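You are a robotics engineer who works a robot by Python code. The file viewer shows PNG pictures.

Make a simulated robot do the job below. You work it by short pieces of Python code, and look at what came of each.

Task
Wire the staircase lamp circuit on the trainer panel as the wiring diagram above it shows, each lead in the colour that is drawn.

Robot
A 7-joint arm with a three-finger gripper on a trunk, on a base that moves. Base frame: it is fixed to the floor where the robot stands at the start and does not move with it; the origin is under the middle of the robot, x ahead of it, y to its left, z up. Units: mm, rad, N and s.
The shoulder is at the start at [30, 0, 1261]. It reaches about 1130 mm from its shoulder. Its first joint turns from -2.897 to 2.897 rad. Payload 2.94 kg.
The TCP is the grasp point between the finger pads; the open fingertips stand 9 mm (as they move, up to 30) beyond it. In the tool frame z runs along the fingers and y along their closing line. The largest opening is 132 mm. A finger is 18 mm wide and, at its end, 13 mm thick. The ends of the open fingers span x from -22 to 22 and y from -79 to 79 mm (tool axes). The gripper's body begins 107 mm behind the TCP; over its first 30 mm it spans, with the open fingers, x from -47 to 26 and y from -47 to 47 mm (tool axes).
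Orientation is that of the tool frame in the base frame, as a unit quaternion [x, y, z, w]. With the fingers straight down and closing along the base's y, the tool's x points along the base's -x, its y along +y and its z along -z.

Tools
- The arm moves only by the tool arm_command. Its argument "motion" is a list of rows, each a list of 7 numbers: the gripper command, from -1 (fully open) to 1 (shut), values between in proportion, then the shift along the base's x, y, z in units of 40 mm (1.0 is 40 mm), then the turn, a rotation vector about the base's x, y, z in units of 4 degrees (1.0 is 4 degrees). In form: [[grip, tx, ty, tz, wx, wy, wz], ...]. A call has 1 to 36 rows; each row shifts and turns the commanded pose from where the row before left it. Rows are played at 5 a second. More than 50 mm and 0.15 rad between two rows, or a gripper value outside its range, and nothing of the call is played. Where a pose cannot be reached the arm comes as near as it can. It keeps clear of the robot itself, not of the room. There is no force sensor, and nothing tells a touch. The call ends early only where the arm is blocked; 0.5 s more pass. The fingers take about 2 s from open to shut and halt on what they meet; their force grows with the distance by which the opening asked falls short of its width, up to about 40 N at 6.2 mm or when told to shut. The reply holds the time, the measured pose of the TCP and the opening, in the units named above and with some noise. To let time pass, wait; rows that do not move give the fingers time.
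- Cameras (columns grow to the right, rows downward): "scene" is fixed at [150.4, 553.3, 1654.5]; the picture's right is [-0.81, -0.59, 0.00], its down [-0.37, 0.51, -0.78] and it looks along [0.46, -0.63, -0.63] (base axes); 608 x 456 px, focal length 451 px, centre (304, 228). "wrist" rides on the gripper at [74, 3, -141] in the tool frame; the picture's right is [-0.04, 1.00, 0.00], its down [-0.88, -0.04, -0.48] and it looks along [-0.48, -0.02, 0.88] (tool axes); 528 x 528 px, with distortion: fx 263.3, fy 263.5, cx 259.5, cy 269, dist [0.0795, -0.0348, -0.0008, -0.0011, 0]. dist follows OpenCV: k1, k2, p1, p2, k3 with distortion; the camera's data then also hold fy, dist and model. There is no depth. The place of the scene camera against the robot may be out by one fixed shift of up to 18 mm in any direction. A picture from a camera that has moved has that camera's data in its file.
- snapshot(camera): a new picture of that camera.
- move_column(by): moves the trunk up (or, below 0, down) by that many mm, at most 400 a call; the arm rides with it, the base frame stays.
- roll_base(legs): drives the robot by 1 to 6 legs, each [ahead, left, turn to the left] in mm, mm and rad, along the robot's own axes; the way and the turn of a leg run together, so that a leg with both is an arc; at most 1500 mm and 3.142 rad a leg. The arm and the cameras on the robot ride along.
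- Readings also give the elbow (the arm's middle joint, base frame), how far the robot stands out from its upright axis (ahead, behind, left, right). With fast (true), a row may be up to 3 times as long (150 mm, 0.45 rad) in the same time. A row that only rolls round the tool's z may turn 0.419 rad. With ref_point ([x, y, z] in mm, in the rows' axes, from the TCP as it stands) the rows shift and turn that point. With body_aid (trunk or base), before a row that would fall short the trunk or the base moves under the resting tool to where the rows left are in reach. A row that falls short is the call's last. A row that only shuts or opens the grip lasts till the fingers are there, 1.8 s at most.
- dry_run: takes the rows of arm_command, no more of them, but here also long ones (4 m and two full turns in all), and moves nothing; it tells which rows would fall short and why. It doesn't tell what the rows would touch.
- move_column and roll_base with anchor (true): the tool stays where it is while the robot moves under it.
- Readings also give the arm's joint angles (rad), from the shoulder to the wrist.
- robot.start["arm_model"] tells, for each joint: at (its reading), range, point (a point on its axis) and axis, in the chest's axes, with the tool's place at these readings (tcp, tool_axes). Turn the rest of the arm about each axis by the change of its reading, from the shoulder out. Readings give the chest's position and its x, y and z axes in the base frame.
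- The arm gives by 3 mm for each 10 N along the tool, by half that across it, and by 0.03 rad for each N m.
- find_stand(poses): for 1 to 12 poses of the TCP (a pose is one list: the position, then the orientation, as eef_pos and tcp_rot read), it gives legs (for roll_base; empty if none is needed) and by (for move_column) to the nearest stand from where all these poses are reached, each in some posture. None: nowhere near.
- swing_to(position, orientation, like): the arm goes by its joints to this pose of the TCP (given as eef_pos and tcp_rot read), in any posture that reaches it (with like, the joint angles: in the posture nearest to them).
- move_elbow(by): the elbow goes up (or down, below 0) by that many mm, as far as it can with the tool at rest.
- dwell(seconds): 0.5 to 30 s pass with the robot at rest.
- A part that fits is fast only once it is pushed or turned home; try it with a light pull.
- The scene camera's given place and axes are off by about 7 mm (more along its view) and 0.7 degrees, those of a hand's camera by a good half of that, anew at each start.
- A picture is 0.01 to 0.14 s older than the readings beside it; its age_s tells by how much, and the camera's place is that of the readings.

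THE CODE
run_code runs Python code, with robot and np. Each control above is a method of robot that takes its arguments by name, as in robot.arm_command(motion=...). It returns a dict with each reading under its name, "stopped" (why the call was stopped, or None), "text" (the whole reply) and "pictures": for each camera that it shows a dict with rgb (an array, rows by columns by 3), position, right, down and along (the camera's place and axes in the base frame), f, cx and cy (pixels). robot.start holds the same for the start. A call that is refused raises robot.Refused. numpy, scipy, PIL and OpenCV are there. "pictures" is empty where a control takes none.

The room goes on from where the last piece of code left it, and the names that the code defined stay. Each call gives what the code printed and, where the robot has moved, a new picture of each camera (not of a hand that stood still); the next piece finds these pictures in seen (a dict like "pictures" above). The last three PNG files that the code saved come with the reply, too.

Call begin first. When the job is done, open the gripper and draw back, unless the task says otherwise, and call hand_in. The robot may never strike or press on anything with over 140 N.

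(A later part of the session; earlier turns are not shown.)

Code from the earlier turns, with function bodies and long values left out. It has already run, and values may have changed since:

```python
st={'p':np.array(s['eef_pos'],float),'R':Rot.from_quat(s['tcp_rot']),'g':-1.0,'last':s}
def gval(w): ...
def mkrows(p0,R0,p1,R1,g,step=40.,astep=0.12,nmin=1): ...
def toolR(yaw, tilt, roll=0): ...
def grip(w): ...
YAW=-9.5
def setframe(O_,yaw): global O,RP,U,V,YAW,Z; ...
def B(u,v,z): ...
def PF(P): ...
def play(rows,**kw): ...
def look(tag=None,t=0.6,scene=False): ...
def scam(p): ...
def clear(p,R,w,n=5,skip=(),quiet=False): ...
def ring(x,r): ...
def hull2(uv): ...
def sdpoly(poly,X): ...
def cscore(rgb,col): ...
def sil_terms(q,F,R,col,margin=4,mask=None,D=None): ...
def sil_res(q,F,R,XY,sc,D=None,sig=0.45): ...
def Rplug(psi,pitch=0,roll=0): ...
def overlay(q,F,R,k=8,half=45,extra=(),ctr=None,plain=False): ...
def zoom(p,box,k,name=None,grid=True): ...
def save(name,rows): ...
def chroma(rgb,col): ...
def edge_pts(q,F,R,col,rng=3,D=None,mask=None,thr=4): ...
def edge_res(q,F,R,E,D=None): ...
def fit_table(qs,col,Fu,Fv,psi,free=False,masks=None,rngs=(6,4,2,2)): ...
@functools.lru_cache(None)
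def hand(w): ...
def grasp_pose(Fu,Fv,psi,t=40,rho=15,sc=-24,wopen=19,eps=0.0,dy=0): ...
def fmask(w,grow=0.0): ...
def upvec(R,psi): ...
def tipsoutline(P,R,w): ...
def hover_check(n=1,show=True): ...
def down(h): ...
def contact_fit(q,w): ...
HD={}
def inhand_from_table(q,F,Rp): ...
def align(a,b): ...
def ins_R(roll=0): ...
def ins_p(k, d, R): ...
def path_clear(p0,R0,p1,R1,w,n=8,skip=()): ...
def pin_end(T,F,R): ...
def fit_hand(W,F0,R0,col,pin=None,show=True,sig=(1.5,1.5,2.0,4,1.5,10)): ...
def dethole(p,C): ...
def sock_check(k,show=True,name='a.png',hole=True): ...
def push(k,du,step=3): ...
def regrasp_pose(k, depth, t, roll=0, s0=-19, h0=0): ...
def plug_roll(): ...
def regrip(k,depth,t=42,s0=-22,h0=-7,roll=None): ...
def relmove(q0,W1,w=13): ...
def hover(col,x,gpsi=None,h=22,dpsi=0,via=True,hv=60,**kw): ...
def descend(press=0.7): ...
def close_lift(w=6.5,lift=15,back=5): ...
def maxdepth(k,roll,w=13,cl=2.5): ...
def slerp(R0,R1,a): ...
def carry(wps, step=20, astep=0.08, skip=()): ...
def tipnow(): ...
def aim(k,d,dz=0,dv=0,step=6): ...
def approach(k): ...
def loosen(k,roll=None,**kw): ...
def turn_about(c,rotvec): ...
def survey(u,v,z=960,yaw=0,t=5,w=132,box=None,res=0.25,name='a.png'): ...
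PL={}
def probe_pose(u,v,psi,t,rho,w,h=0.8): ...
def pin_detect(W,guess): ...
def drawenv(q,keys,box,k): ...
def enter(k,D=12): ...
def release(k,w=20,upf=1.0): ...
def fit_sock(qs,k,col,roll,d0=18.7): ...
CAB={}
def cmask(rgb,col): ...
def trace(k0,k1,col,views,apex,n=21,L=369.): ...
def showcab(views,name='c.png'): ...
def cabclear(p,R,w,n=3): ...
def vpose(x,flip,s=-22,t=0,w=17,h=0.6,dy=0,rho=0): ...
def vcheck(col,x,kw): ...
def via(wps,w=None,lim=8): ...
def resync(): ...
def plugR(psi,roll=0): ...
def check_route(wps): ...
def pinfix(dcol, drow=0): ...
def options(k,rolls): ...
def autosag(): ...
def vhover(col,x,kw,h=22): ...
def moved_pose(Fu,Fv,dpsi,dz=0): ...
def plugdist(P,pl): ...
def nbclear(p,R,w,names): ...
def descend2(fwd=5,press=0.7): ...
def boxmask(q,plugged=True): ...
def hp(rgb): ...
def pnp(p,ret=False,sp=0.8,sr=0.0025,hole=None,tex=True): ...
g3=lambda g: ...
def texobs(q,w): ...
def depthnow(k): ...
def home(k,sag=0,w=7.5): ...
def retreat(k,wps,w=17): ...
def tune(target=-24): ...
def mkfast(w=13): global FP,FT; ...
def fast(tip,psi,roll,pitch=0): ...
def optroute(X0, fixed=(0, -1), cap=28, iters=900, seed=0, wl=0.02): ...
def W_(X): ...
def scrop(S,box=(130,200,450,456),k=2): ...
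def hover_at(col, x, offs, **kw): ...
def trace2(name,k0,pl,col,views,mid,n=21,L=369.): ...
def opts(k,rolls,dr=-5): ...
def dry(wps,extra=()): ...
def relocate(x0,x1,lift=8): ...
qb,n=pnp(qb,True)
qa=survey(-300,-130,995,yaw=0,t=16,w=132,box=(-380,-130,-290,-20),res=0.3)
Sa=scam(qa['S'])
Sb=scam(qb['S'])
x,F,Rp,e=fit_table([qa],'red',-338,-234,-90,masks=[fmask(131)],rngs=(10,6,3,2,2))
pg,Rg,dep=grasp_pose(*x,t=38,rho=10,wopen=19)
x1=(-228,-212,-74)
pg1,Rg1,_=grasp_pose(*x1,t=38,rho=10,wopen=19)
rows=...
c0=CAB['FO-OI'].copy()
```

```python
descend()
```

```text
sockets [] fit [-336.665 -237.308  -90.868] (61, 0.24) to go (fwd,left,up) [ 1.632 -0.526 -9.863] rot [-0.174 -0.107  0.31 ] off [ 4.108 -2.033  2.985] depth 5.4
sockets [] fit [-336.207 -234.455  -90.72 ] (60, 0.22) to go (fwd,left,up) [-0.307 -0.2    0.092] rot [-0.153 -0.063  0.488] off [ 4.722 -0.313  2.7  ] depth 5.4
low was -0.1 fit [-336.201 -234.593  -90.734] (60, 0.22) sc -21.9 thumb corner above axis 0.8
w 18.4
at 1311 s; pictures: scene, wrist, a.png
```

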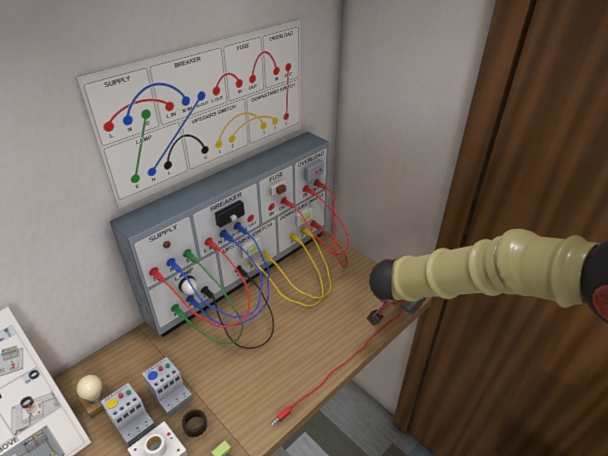

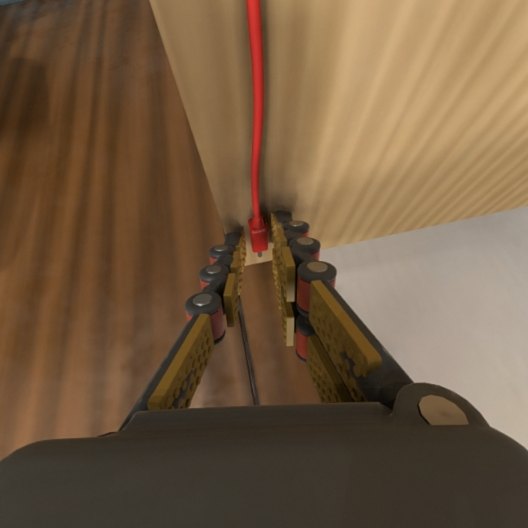

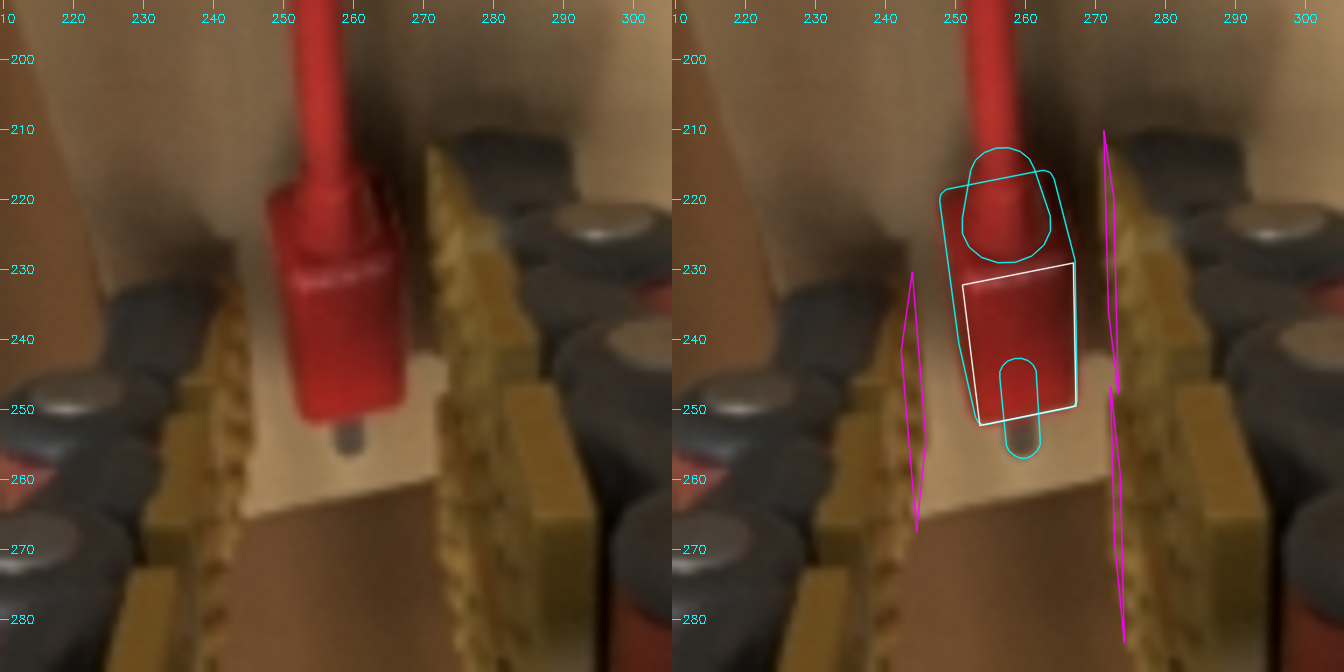

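```python
PL['r10R']=relocate((-336.2,-234.6,-90.7),(-230,-210,-75))
```

```text
[(60, 'A', 'DC-OO'), (60, 'B', 'DC-OO')] 5.3
[-230.518 -212.062  -74.311] (62, 0.14)
at 1319 s; pictures: scene, wrist, a.png
```

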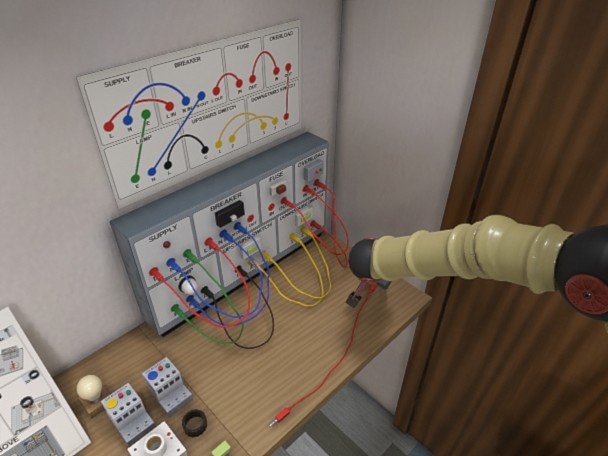

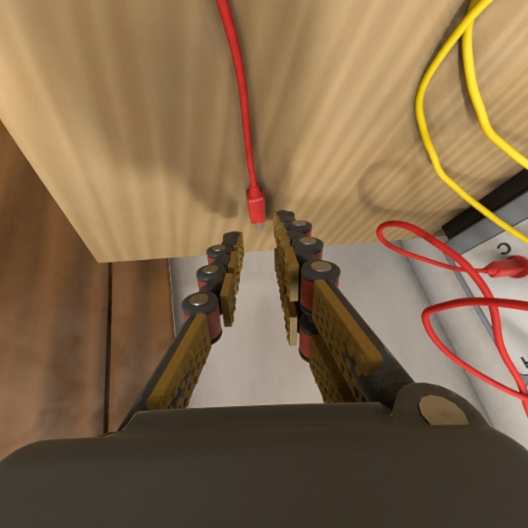

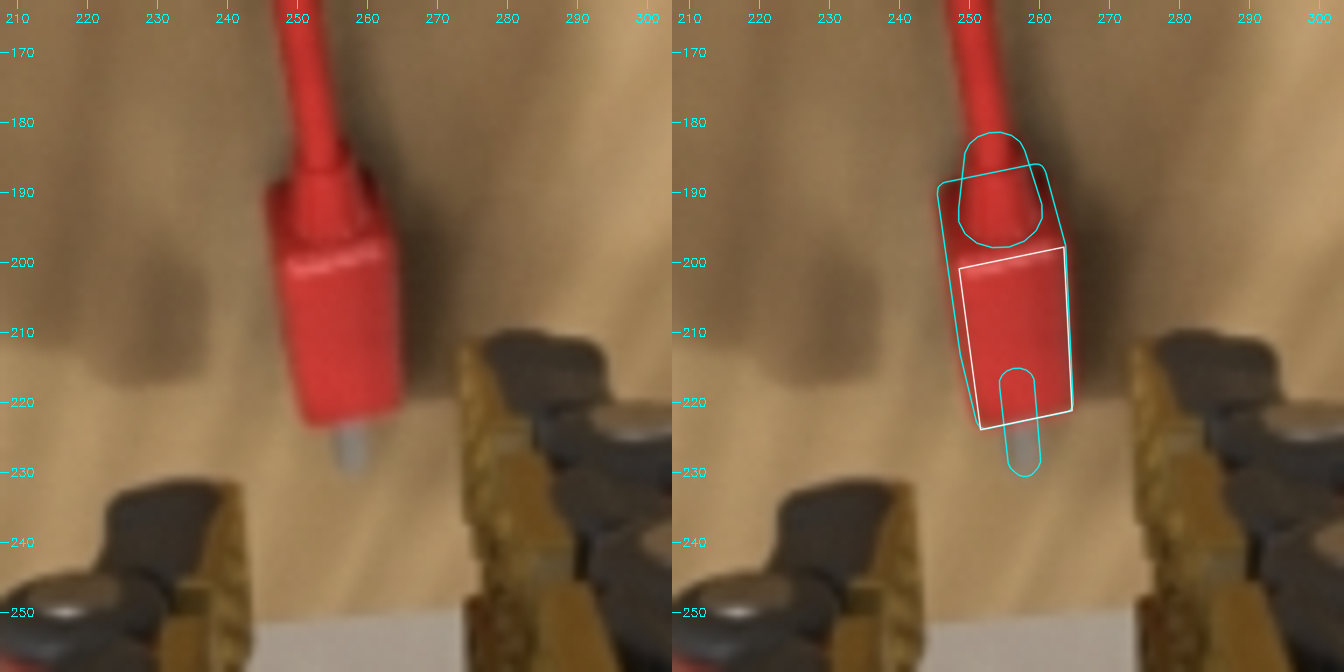

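```python
print(PF(st['p']))
R0=st['R']
w_=[((-275,-170,900),R0),((-320,-20,980),toolR(YAW-15,20,0)),((-320,120,985),toolR(YAW+20,16,0))]
p0,Ra=st['p'],st['R']
for t_,R in w_:
    p=B(*t_); print(min(cabclear(p0+(p-p0)*a,slerp(Ra,R,a),21,1)[0] for a in np.linspace(0,1,5))); p0,Ra=p,R
via(w_,21)
qa=survey(-305,190,975,yaw=20,t=12,w=132,box=(-380,-240,60,300),res=0.3); Sa=scam(qa['S'])
```

```text
[-251.207 -183.358  856.833]
(61, 'A', 'DC-OO')
(86, 'Atip', 'DC-OO')
(132, 'Btip', 'SN-BNI')
via [23.2, 66.3, 145.8]
[]
at 1327 s; pictures: scene, wrist, a.png
```

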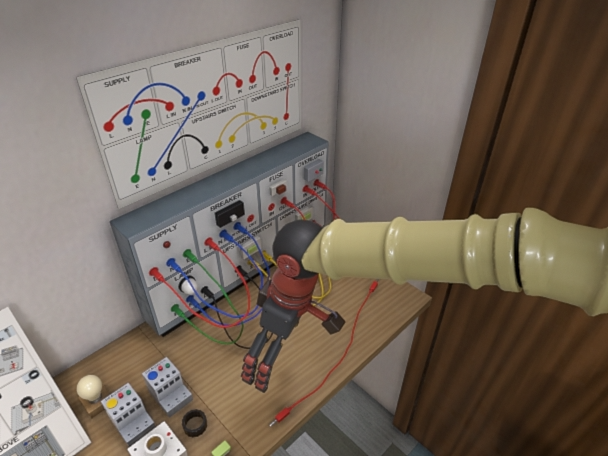

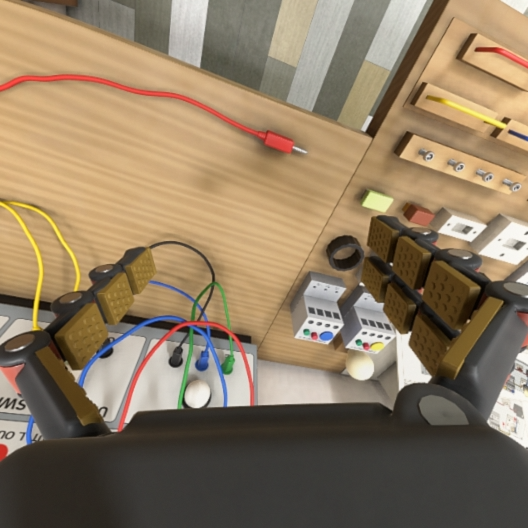

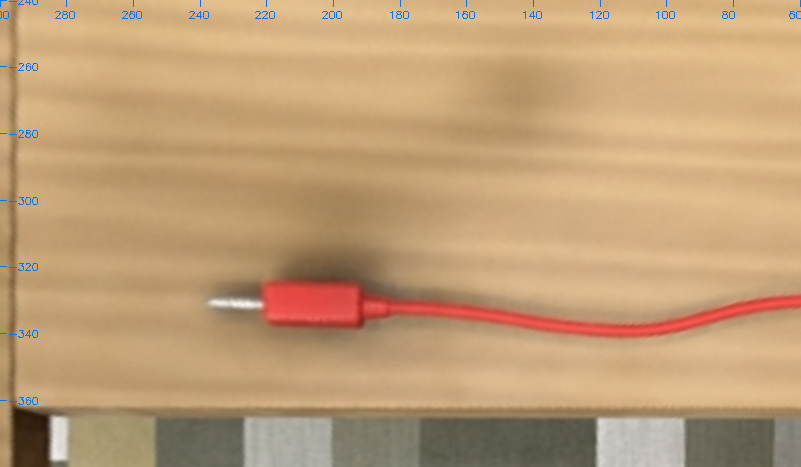

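```python
x,F,Rp,e=fit_table([qa],'red',-331,220,89,masks=[fmask(131)],rngs=(10,6,3,2,2)); print(x,e); PL['r10L']=tuple(x)
pg,Rg,dep=grasp_pose(*x,t=38,rho=10,wopen=19); print(dep,cabclear(pg,Rg,19)); clear(pg,Rg,19,4)
rows=mkrows(st['p'],st['R'],pg+Z*60,Rg,gval(19),35,0.12)+mkrows(pg+Z*60,Rg,pg,Rg,gval(19),35,0.12)
print(len(rows),robot.dry_run(motion=rows)['text'][:400]); print(st['last']['joint angles'])
```

```text
[-330.086  221.372   88.489] (50, 0.14)
5.411332208487916 [(94, 'palm', 'SN-BNI'), (98, 'palm', 'SL-BLI'), (102, 'T', 'SN-BNI')]
clear: [(0.0, 'Atip', 'table'), (2.3, 'Ttip', 'table'), (15.8, 'Btip', 'table'), (18.5, 'A', 'table')]
13 every row is in reach
[-0.138, -0.005, 0.408, 1.546, 0.007, 0.984, -0.047]
at 1327 s; pictures: scene, wrist
```

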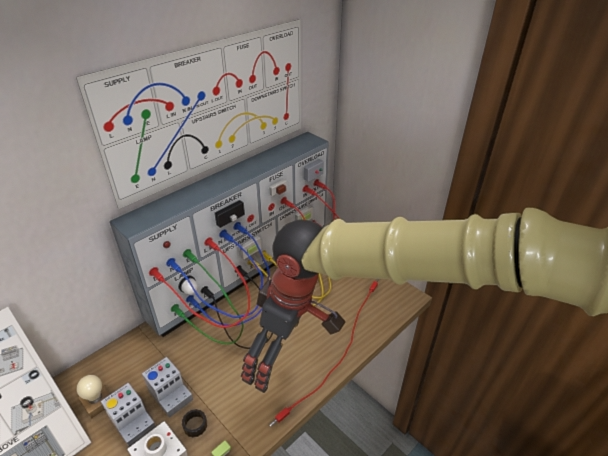

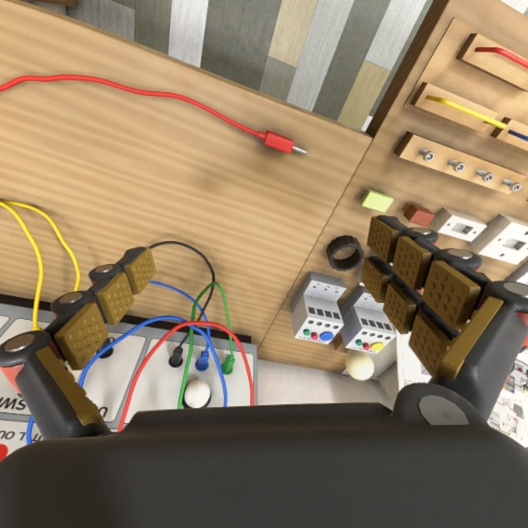

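```python
grip(19); hover_at('red',x,[(60,5,0),(16,0,0)],t=38,rho=10,sc=-24,wopen=19)
```

```text
(60, 5, 0) 59.1 (97, 'palm', 'SN-BNI')
(16, 0, 0) 15.8 (93, 'palm', 'SN-BNI')
[0.154, 0.152, 0.621, 1.494, 0.745, 1.14, -1.885]
sockets [] fit [-330.525  217.127   88.762] (63, 0.29) to go (fwd,left,up) [ -0.818   1.2   -17.488] rot [0.52  0.023 0.631] off [ 1.177 -3.428  1.257] depth 5.4
at 1333 s; pictures: scene, wrist, a.png
```

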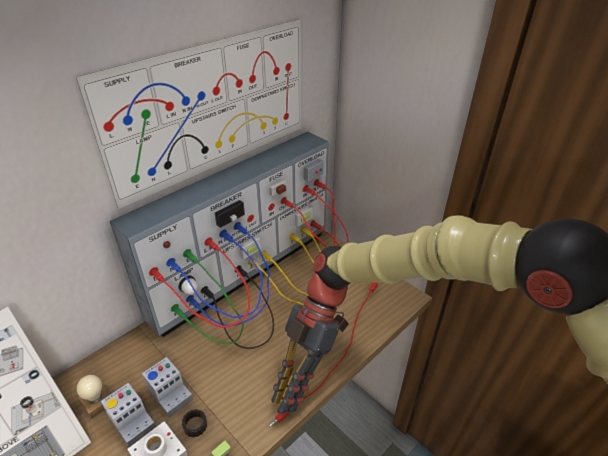

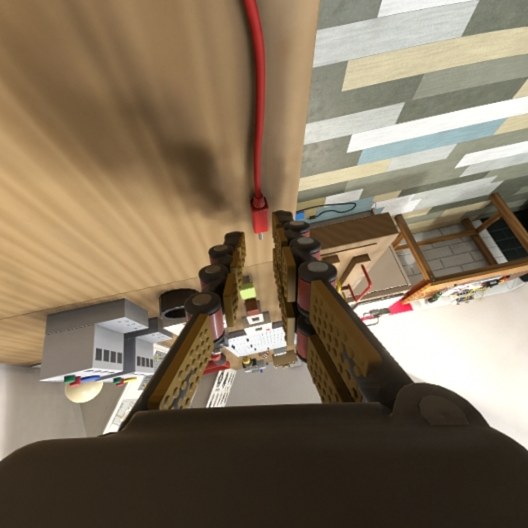

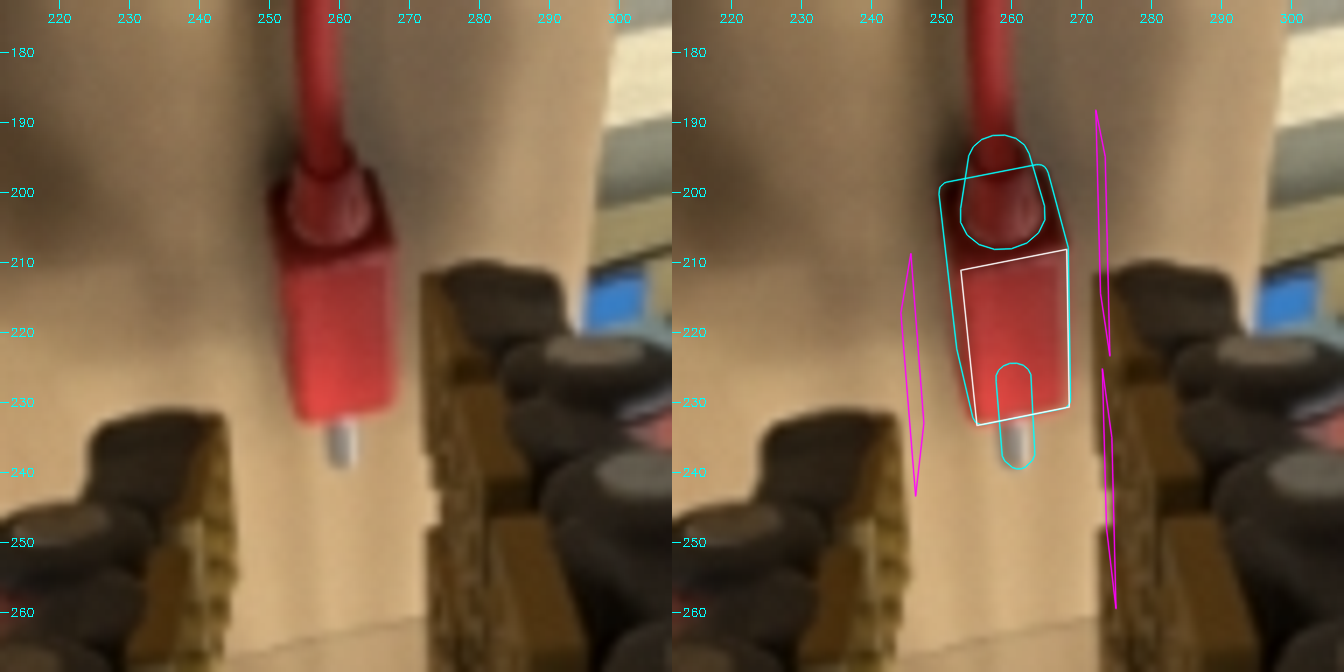

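```python
descend()
```

```text
sockets [] fit [-330.431  219.222   88.727] (59, 0.29) to go (fwd,left,up) [ 0.324 -0.053 -8.642] rot [-0.24   0.014  0.034] off [ 1.303 -1.661  1.898] depth 5.4
sockets [] fit [-329.406  218.667   88.668] (59, 0.19) to go (fwd,left,up) [-0.04  -0.669 -0.105] rot [-0.114  0.079  0.065] off [ 1.724 -2.005  2.491] depth 5.4
low was 0.2 fit [-329.396  218.271   88.727] (60, 0.19) sc -23.5 thumb corner above axis 0.7
w 18.9
at 1336 s; pictures: scene, wrist, a.png
```

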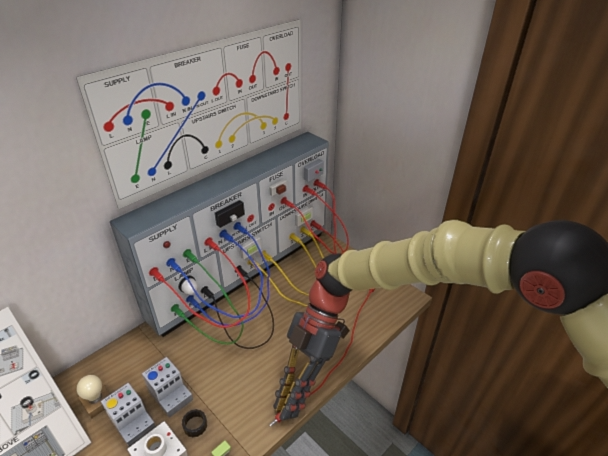

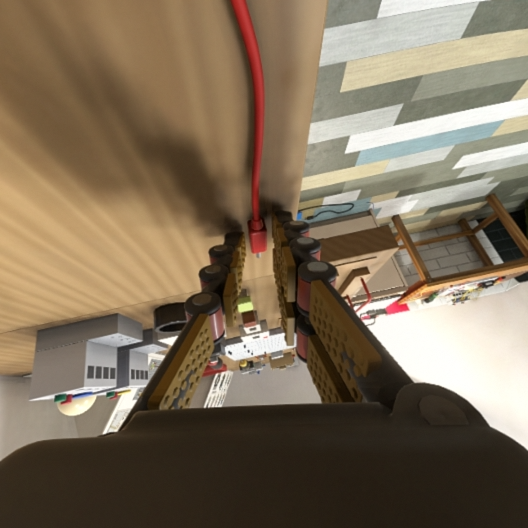

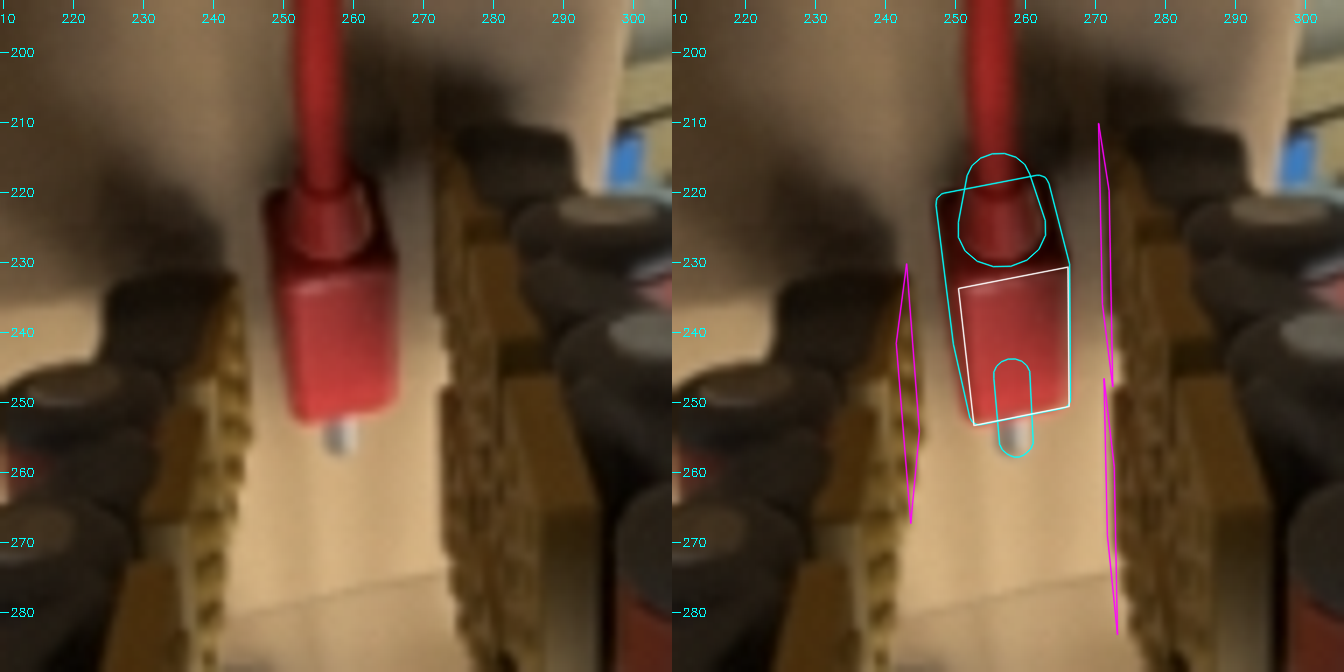

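```python
close_lift(lift=15,back=0)
opts('BLO',(-10,0,10,20,30,40))
```

```text
w 12.8 12.8
pin seen at [257.332 257.604] 0.22
in hand: change [ 0.317 -0.903  0.098 -1.094  0.284  4.974] 59 0.44 tip [-23.672  -1.567  53.16 ] end px [257.493 257.606] tilt 38.2 yaw -1.1
-10 10.9 clear: [(1.7, 'Btip', 'brk'), (2.6, 'B', 'brk'), (5.5, 'Btip', 'panel')]
   regrip clear: [(5.0, 'B', 'BNO'), (5.7, 'Btip', 'panel'), (6.5, 'A', 'BNO')]
   open clear: [(2.7, 'B', 'BNO'), (8.1, 'Btip', 'BNO'), (8.8, 'A', 'BNO')]
    [(11, 'A', 'LN-BNO')]
0 13.3 clear: [(1.2, 'Btip', 'brk'), (3.0, 'B', 'brk'), (5.5, 'Btip', 'panel')]
   regrip clear: [(5.7, 'Btip', 'panel'), (7.9, 'A', 'BNO'), (8.6, 'B', 'brk')]
   open clear: [(6.7, 'B', 'BNO'), (9.2, 'A', 'BNO'), (10.3, 'Btip', 'BNO')]
    [(13, 'A', 'LN-BNO')]
10 15.3 clear: [(5.5, 'Btip', 'panel'), (5.6, 'B', 'brk'), (6.1, 'Btip', 'brk')]
   regrip clear: [(5.7, 'Btip', 'panel'), (6.8, 'B', 'brk'), (10.6, 'Btip', 'brk')]
   open clear: [(10.3, 'Atip', 'BNO'), (10.6, 'Btip', 'BNO'), (10.8, 'A', 'BNO')]
    [(14, 'A', 'LN-BNO')]
20 15.3 clear: [(5.5, 'Btip', 'panel'), (9.1, 'Atip', 'BNO'), (10.2, 'Btip', 'brk')]
   regrip clear: [(5.7, 'Btip', 'panel'), (10.1, 'B', 'brk'), (11.6, 'Atip', 'BNO')]
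   open clear: [(8.1, 'Atip', 'BNO'), (10.4, 'Btip', 'BNO'), (12.4, 'Btip', 'panel')]
    [(14, 'Atip', 'LN-BNO')]
30 15.3 clear: [(5.5, 'Btip', 'panel'), (9.5, 'Atip', 'BNO'), (13.4, 'Btip', 'brk')]
   regrip clear: [(5.7, 'Btip', 'panel'), (8.4, 'Atip', 'BNO'), (14.4, 'Btip', 'BNO')]
   open clear: [(5.3, 'Atip', 'BNO'), (10.9, 'Btip', 'BNO'), (12.4, 'Btip', 'panel')]
    [(12, 'Atip', 'LN-BNO')]
40 15.3 clear: [(5.5, 'Btip', 'panel'), (10.7, 'Atip', 'BNO'), (15.1, 'Ttip', 'panel')]
   regrip clear: [(5.4, 'Atip', 'BNO'), (5.7, 'Btip', 'panel'), (15.3, 'Ttip', 'panel')]
   open clear: [(4.2, 'Atip', 'BNO'), (12.2, 'Btip', 'BNO'), (12.4, 'Btip', 'panel')]
    [(9, 'Atip', 'LN-BNO')]
at 1339 s; pictures: scene, wrist, b.png
```

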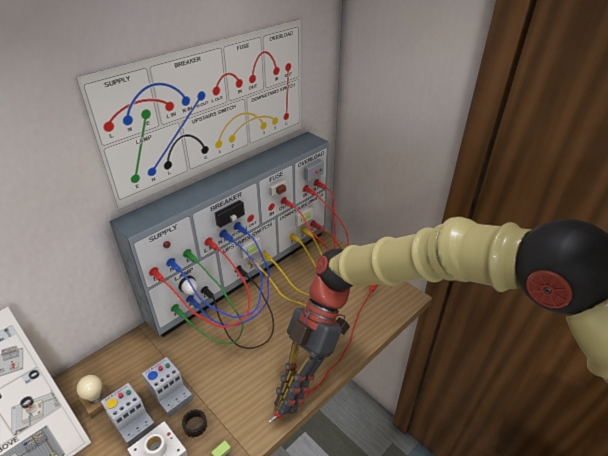

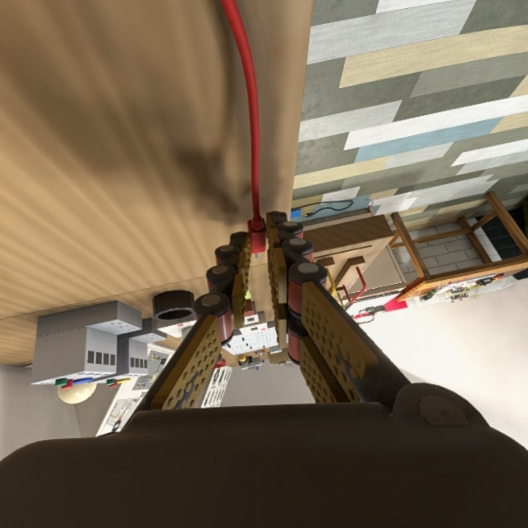

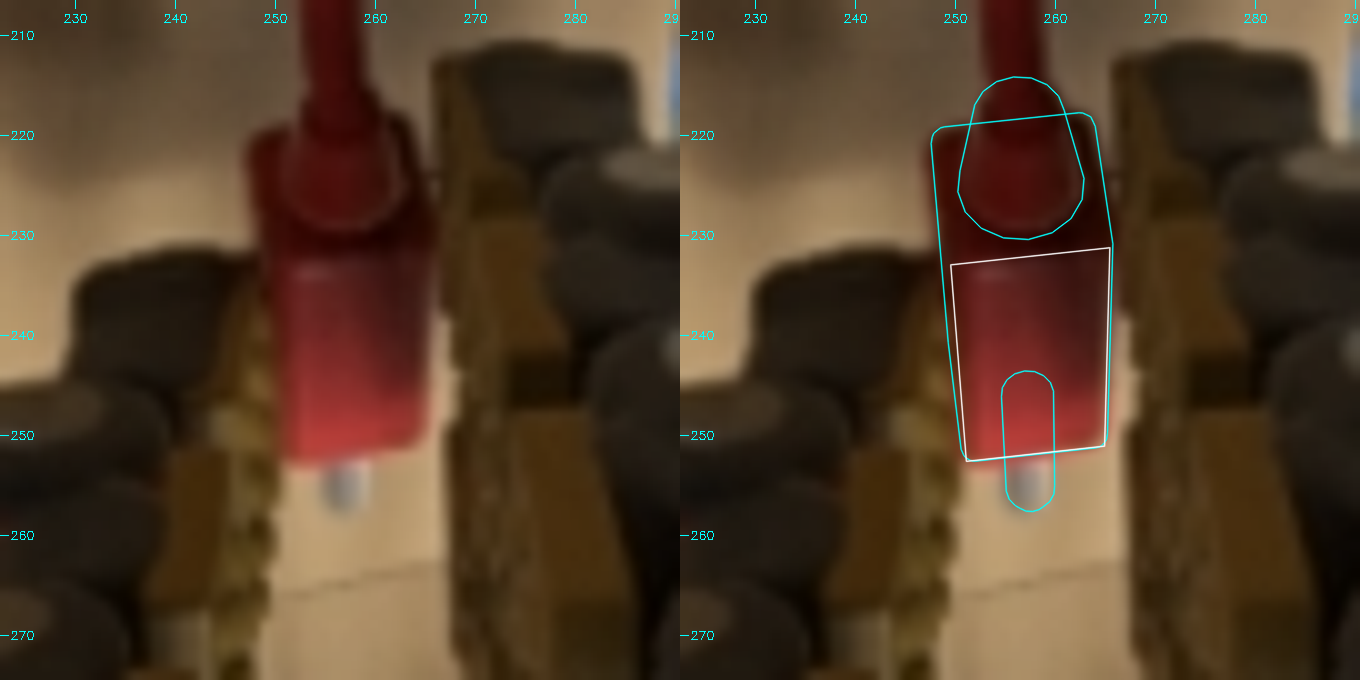

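```python
print(PF(st['p']+st['R'].apply(HD['tip'])))
wps=[((-305,205,925),plugR(78,10)),((-240,130,1025),plugR(52,12)),((-140,45,1065),plugR(20,18)),((-65,0,1020),plugR(2,20)),((-28,-0.2,1005.8),ins_R(20))]
check_route(wps); dry(wps)
```

```text
[-330.298  239.162  819.693]
(-305, 205, 925) 12.8 (96, 'palm', 'SN-BNI')
(-240, 130, 1025) 118.2 (111, 'Ttip', 'SN-BNI')
(-140, 45, 1065) 132.5 (116, 'Ttip', 'SN-BNI')
(-65, 0, 1020) 58.4 (59, 'Atip', 'LN-BNO')
(-28, -0.2, 1005.8) 26.4 (27, 'Atip', 'LN-BNO')
16 every row is in reach
at 1339 s; pictures: scene, wrist
```

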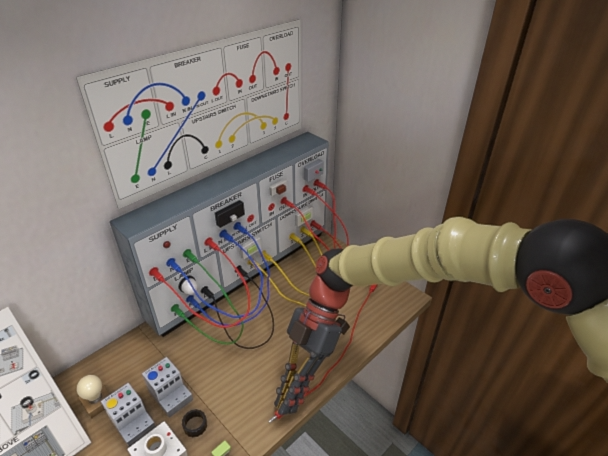

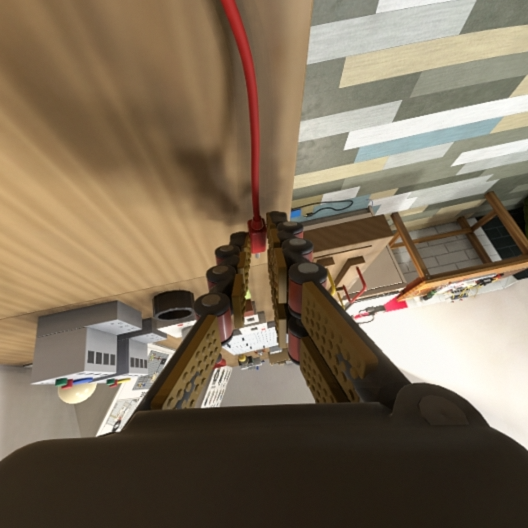

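```python
r=carry(wps[:3],18)
```

```text
path [12.8, 118.2, 132.5]
[0.377, 0.045, 0.377, 1.391, 0.714, 0.983, -0.775] 12.2
at 1344 s; pictures: scene, wrist
```

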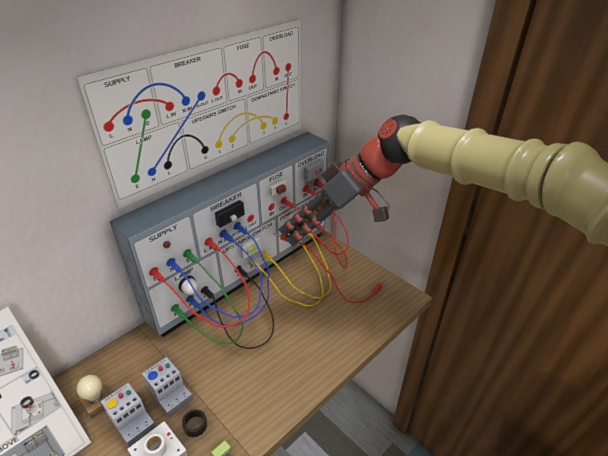

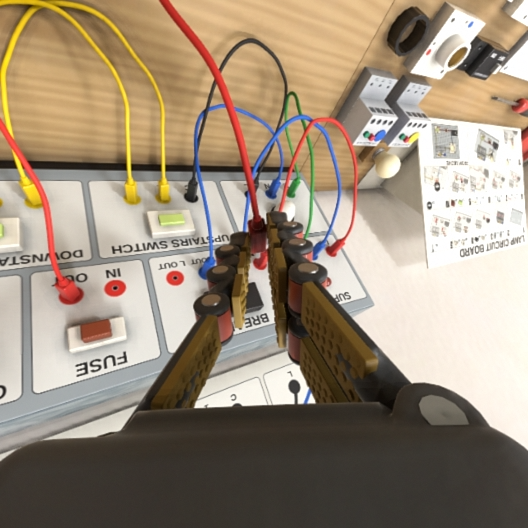

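```python
r=carry(wps[3:],15); HD['k']='BLO'; sock_check('BLO',show=False); approach('BLO')
```

```text
path [58.4, 26.4]
[0.326, 0.229, 0.375, 1.283, 0.625, 0.698, -0.428] 12.2
FI,BLO,tex46(0.06) | tip-socket [-25.1    0.72   1.39] axis [-0.2 -0.4] tip off [2.9 0.7 1.4] w 12.2
FI,BLO,tex55(0.07) | tip-socket [-12.67  -0.52  -0.43] axis [-0.2 -0.2] tip off [3.2 0.2 1. ] w 12.2
FI,BLO,tex57(0.08) | tip-socket [-8.86  0.63  0.98] axis [-0.2 -0.4] tip off [2.4 0.9 1.9] w 12.2
FI,BLO,tex60(0.08) | tip-socket [-7.27  0.   -0.41] axis [-0.1 -0.3] tip off [2.6 0.9 1.5] w 12.2
FI,tex62(0.05) | tip-socket [-3.17  0.04 -0.19] axis [-0.1 -0.3] tip off [2.4 0.9 1.3] w 12.2
at 1353 s; pictures: scene, wrist, a.png
```

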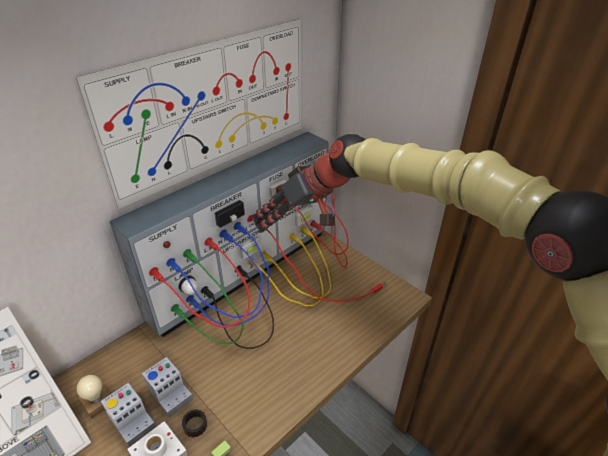

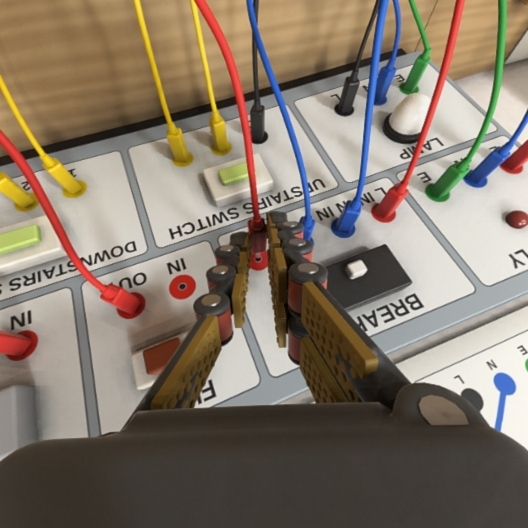

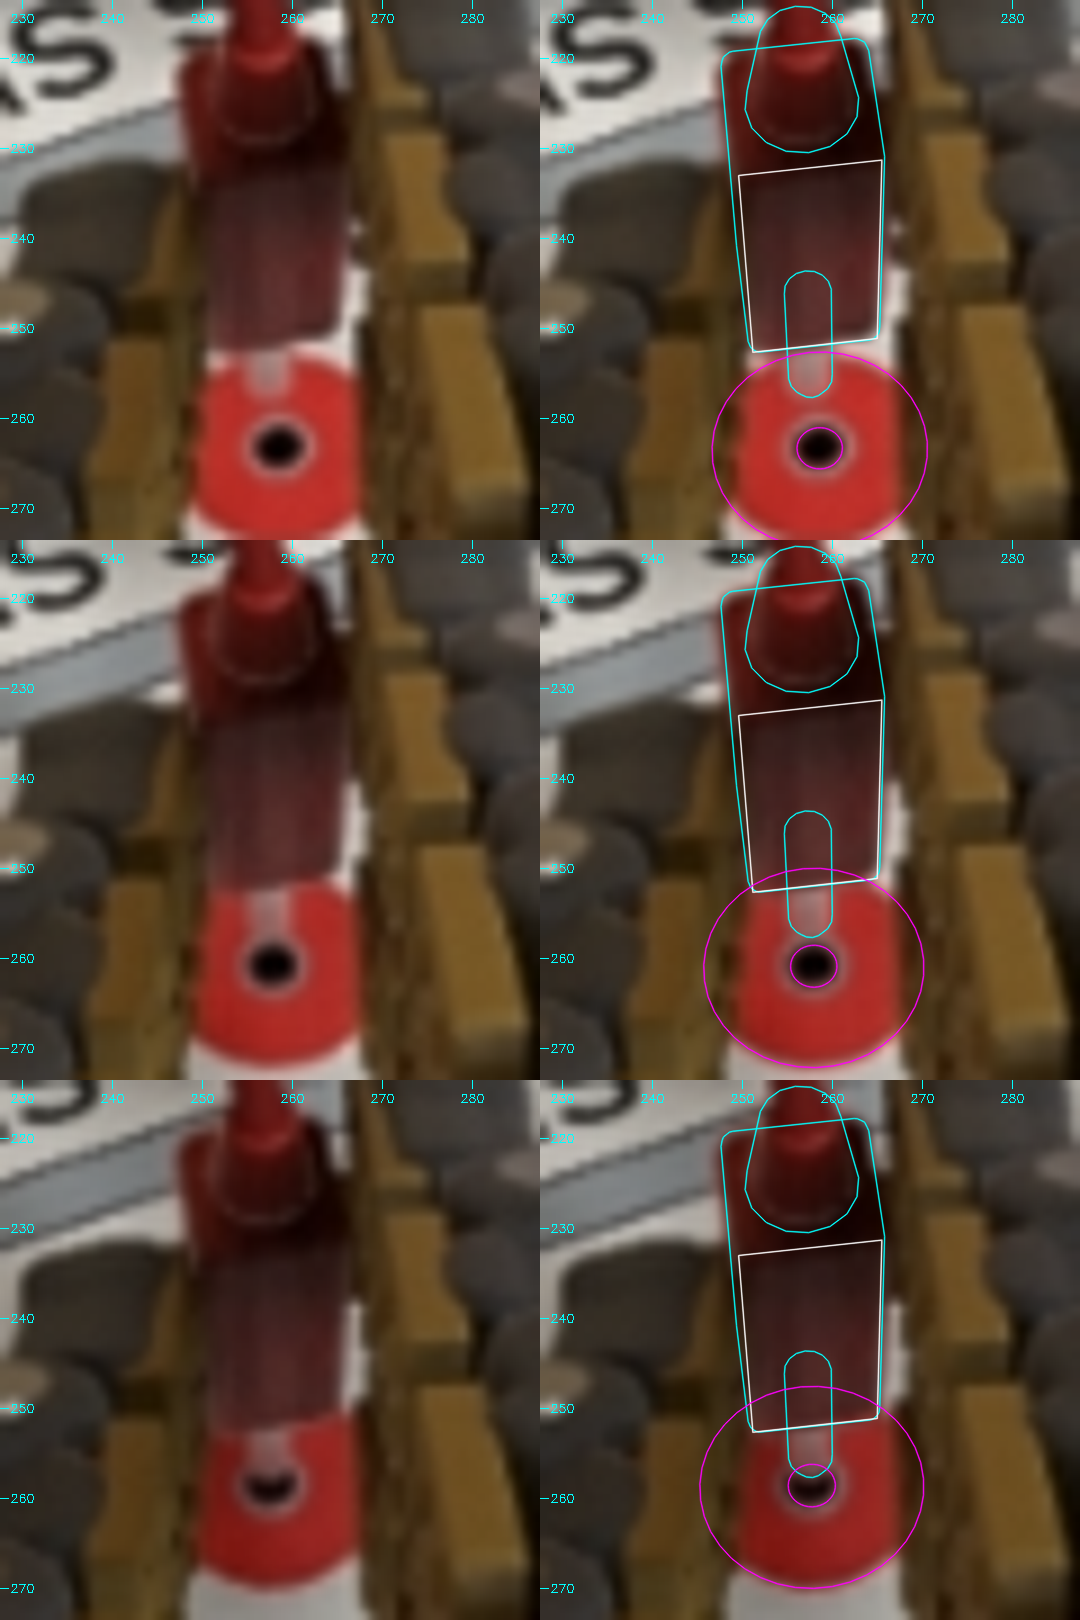

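```python
pinfix(-0.15,0.2); ok=enter('BLO',12); print(ok,HD['e'])
```

```text
FI,tex64(0.05) | tip-socket [0.56 0.27 0.16] axis [-0.1 -0.3] tip off [2.  1.2 1.5] w 12.2
FI,tex64(0.05) | tip-socket [ 4.48  0.03 -0.02] axis [-0.1 -0.3] tip off [2.4 0.9 1.3] w 12.2
FI,tex62(0.05) | tip-socket [ 6.51  0.03 -0.  ] axis [-0.1 -0.5] tip off [0.9 0.9 1.3] w 12.2
FI,tex61(0.06) | tip-socket [10.02 -0.04 -0.05] axis [-0.1 -0.5] tip off [1.  0.9 1.3] w 12.2
FI,tex60(0.06) | tip-socket [11.67 -0.06 -0.05] axis [-0.  -0.6] tip off [0.6 0.8 1.3] w 12.2
True [11.669 -0.058 -0.047]
at 1360 s; pictures: scene, wrist, b.png
```

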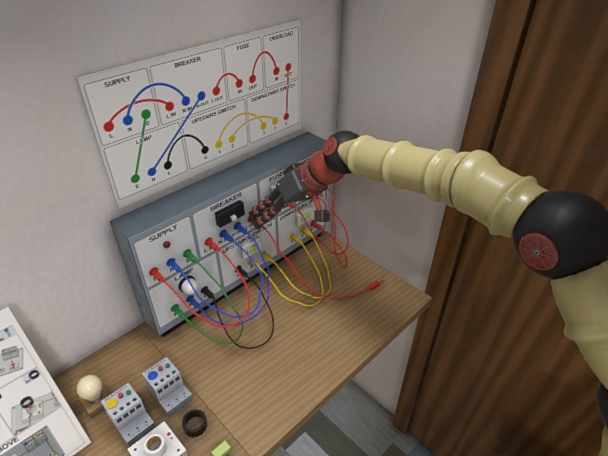

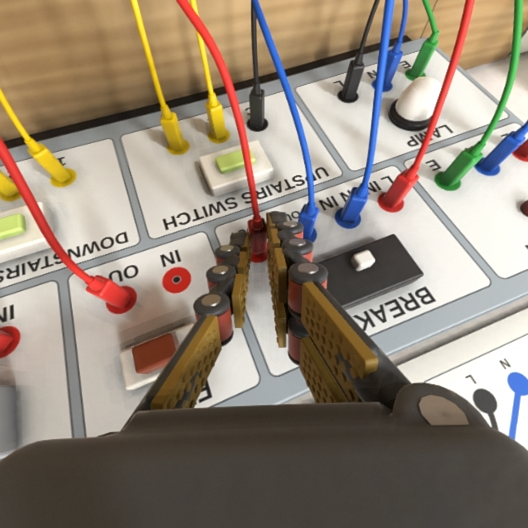

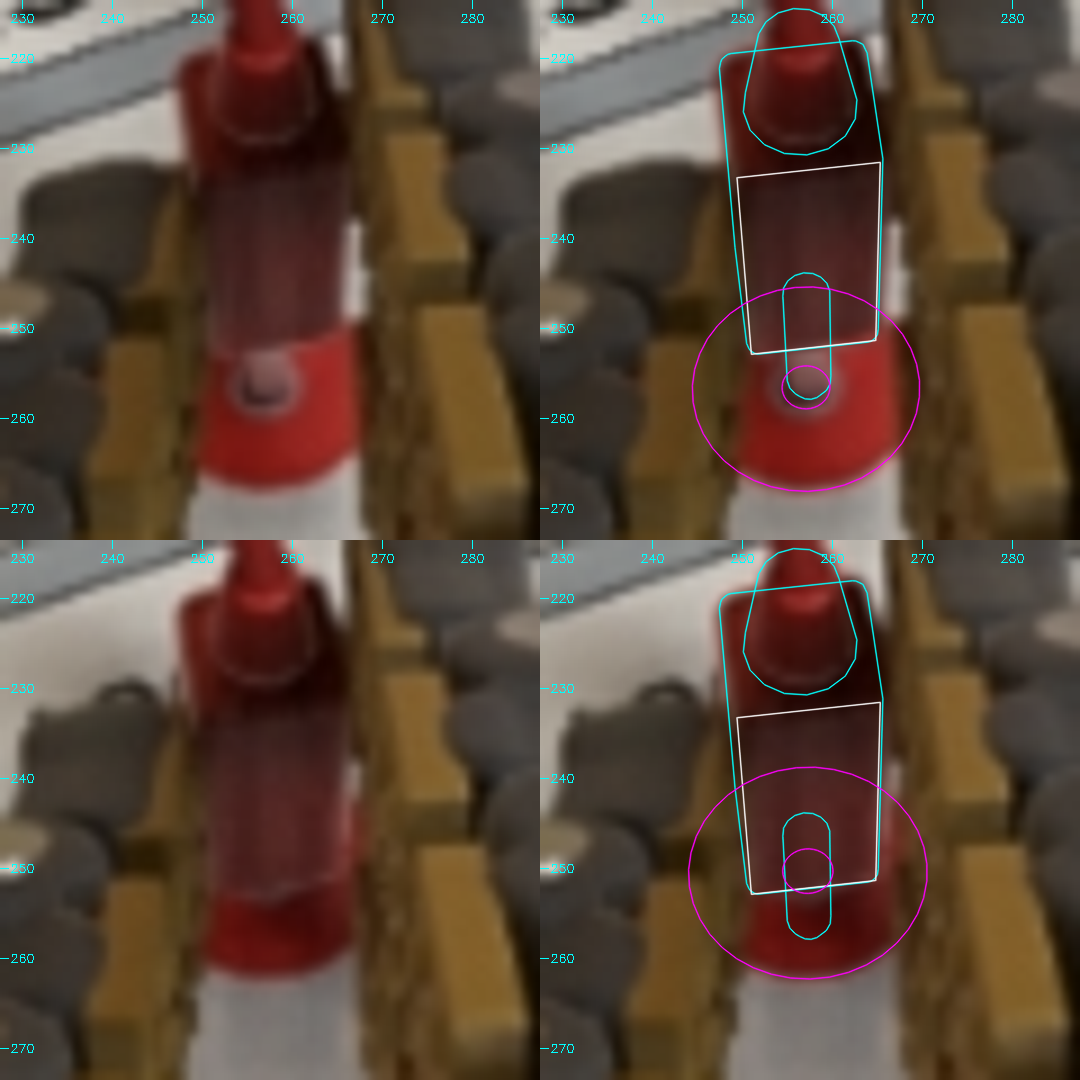

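```python
loosen('BLO',roll=15)
```

```text
FI,tex63(0.06) | tip-socket [11.48 -0.4   0.05] axis [-0.1 -0.4] tip off [2.3 0.5 1.4] w 18.0
roll 15 clear: [(5.7, 'Btip', 'panel'), (10.1, 'B', 'brk'), (11.6, 'Atip', 'BNO'), (13.3, 'Btip', 'brk')]
FI,tex73(0.07) | tip-socket [11.29  0.53  0.17] axis [-0.  0.] tip off [2.  1.  1.5] w 18.0
at 1363 s; pictures: scene, wrist, a.png
```

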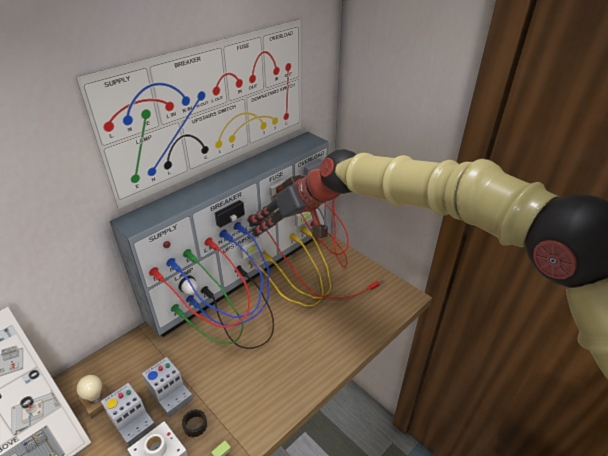

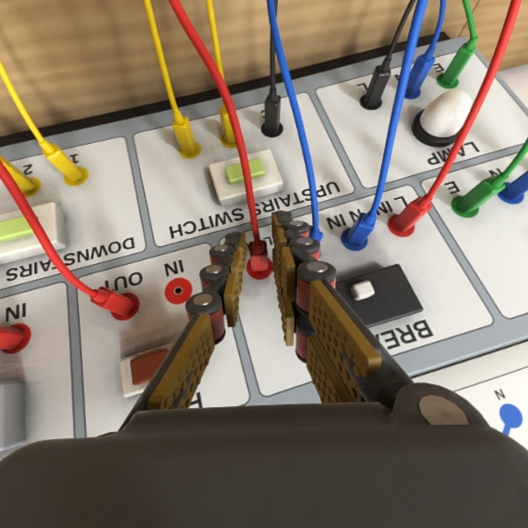

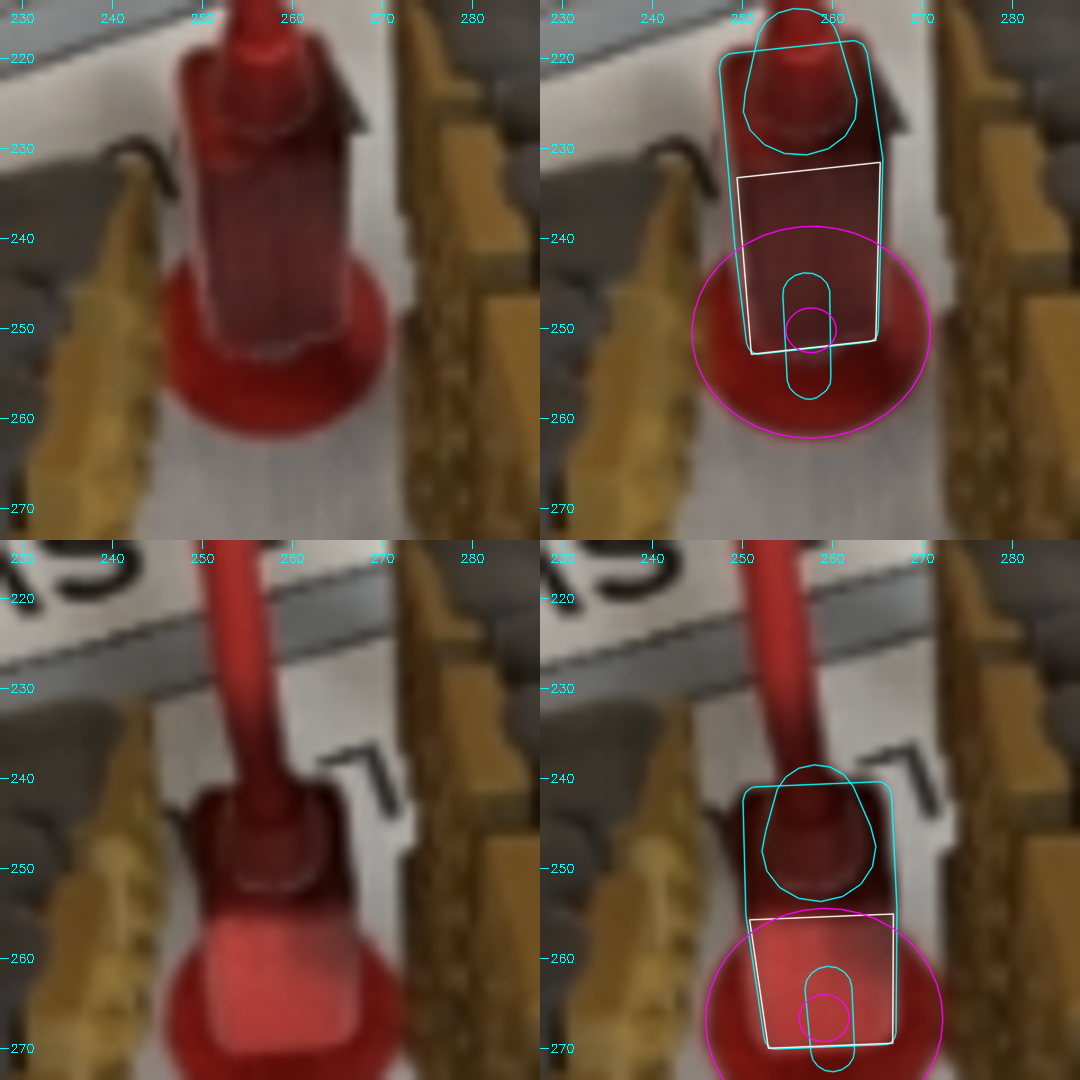

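```python
print(home('BLO',sag=0.3))
```

```text
FI,tex70(0.07) | tip-socket [11.87 -0.5  -0.58] axis [-0.  -0.2] tip off [2.5 0.5 1. ] w 12.1
FI,tex72(0.05) | tip-socket [18.39 -0.07 -0.61] axis [-0.  -0.7] tip off [-2.9  0.9  1. ] w 12.1
push log (asked, moved) [(3.0, 0.7), (6.0, 2.4), (8.0, 5.3), (10.0, 6.5), (12.0, 6.5)] depth 11.9 -> 18.4 pull moved -0.03 after -0.01 ['FI', 'tex69(0.06)']
True
at 1375 s; pictures: scene, wrist, b.png
```

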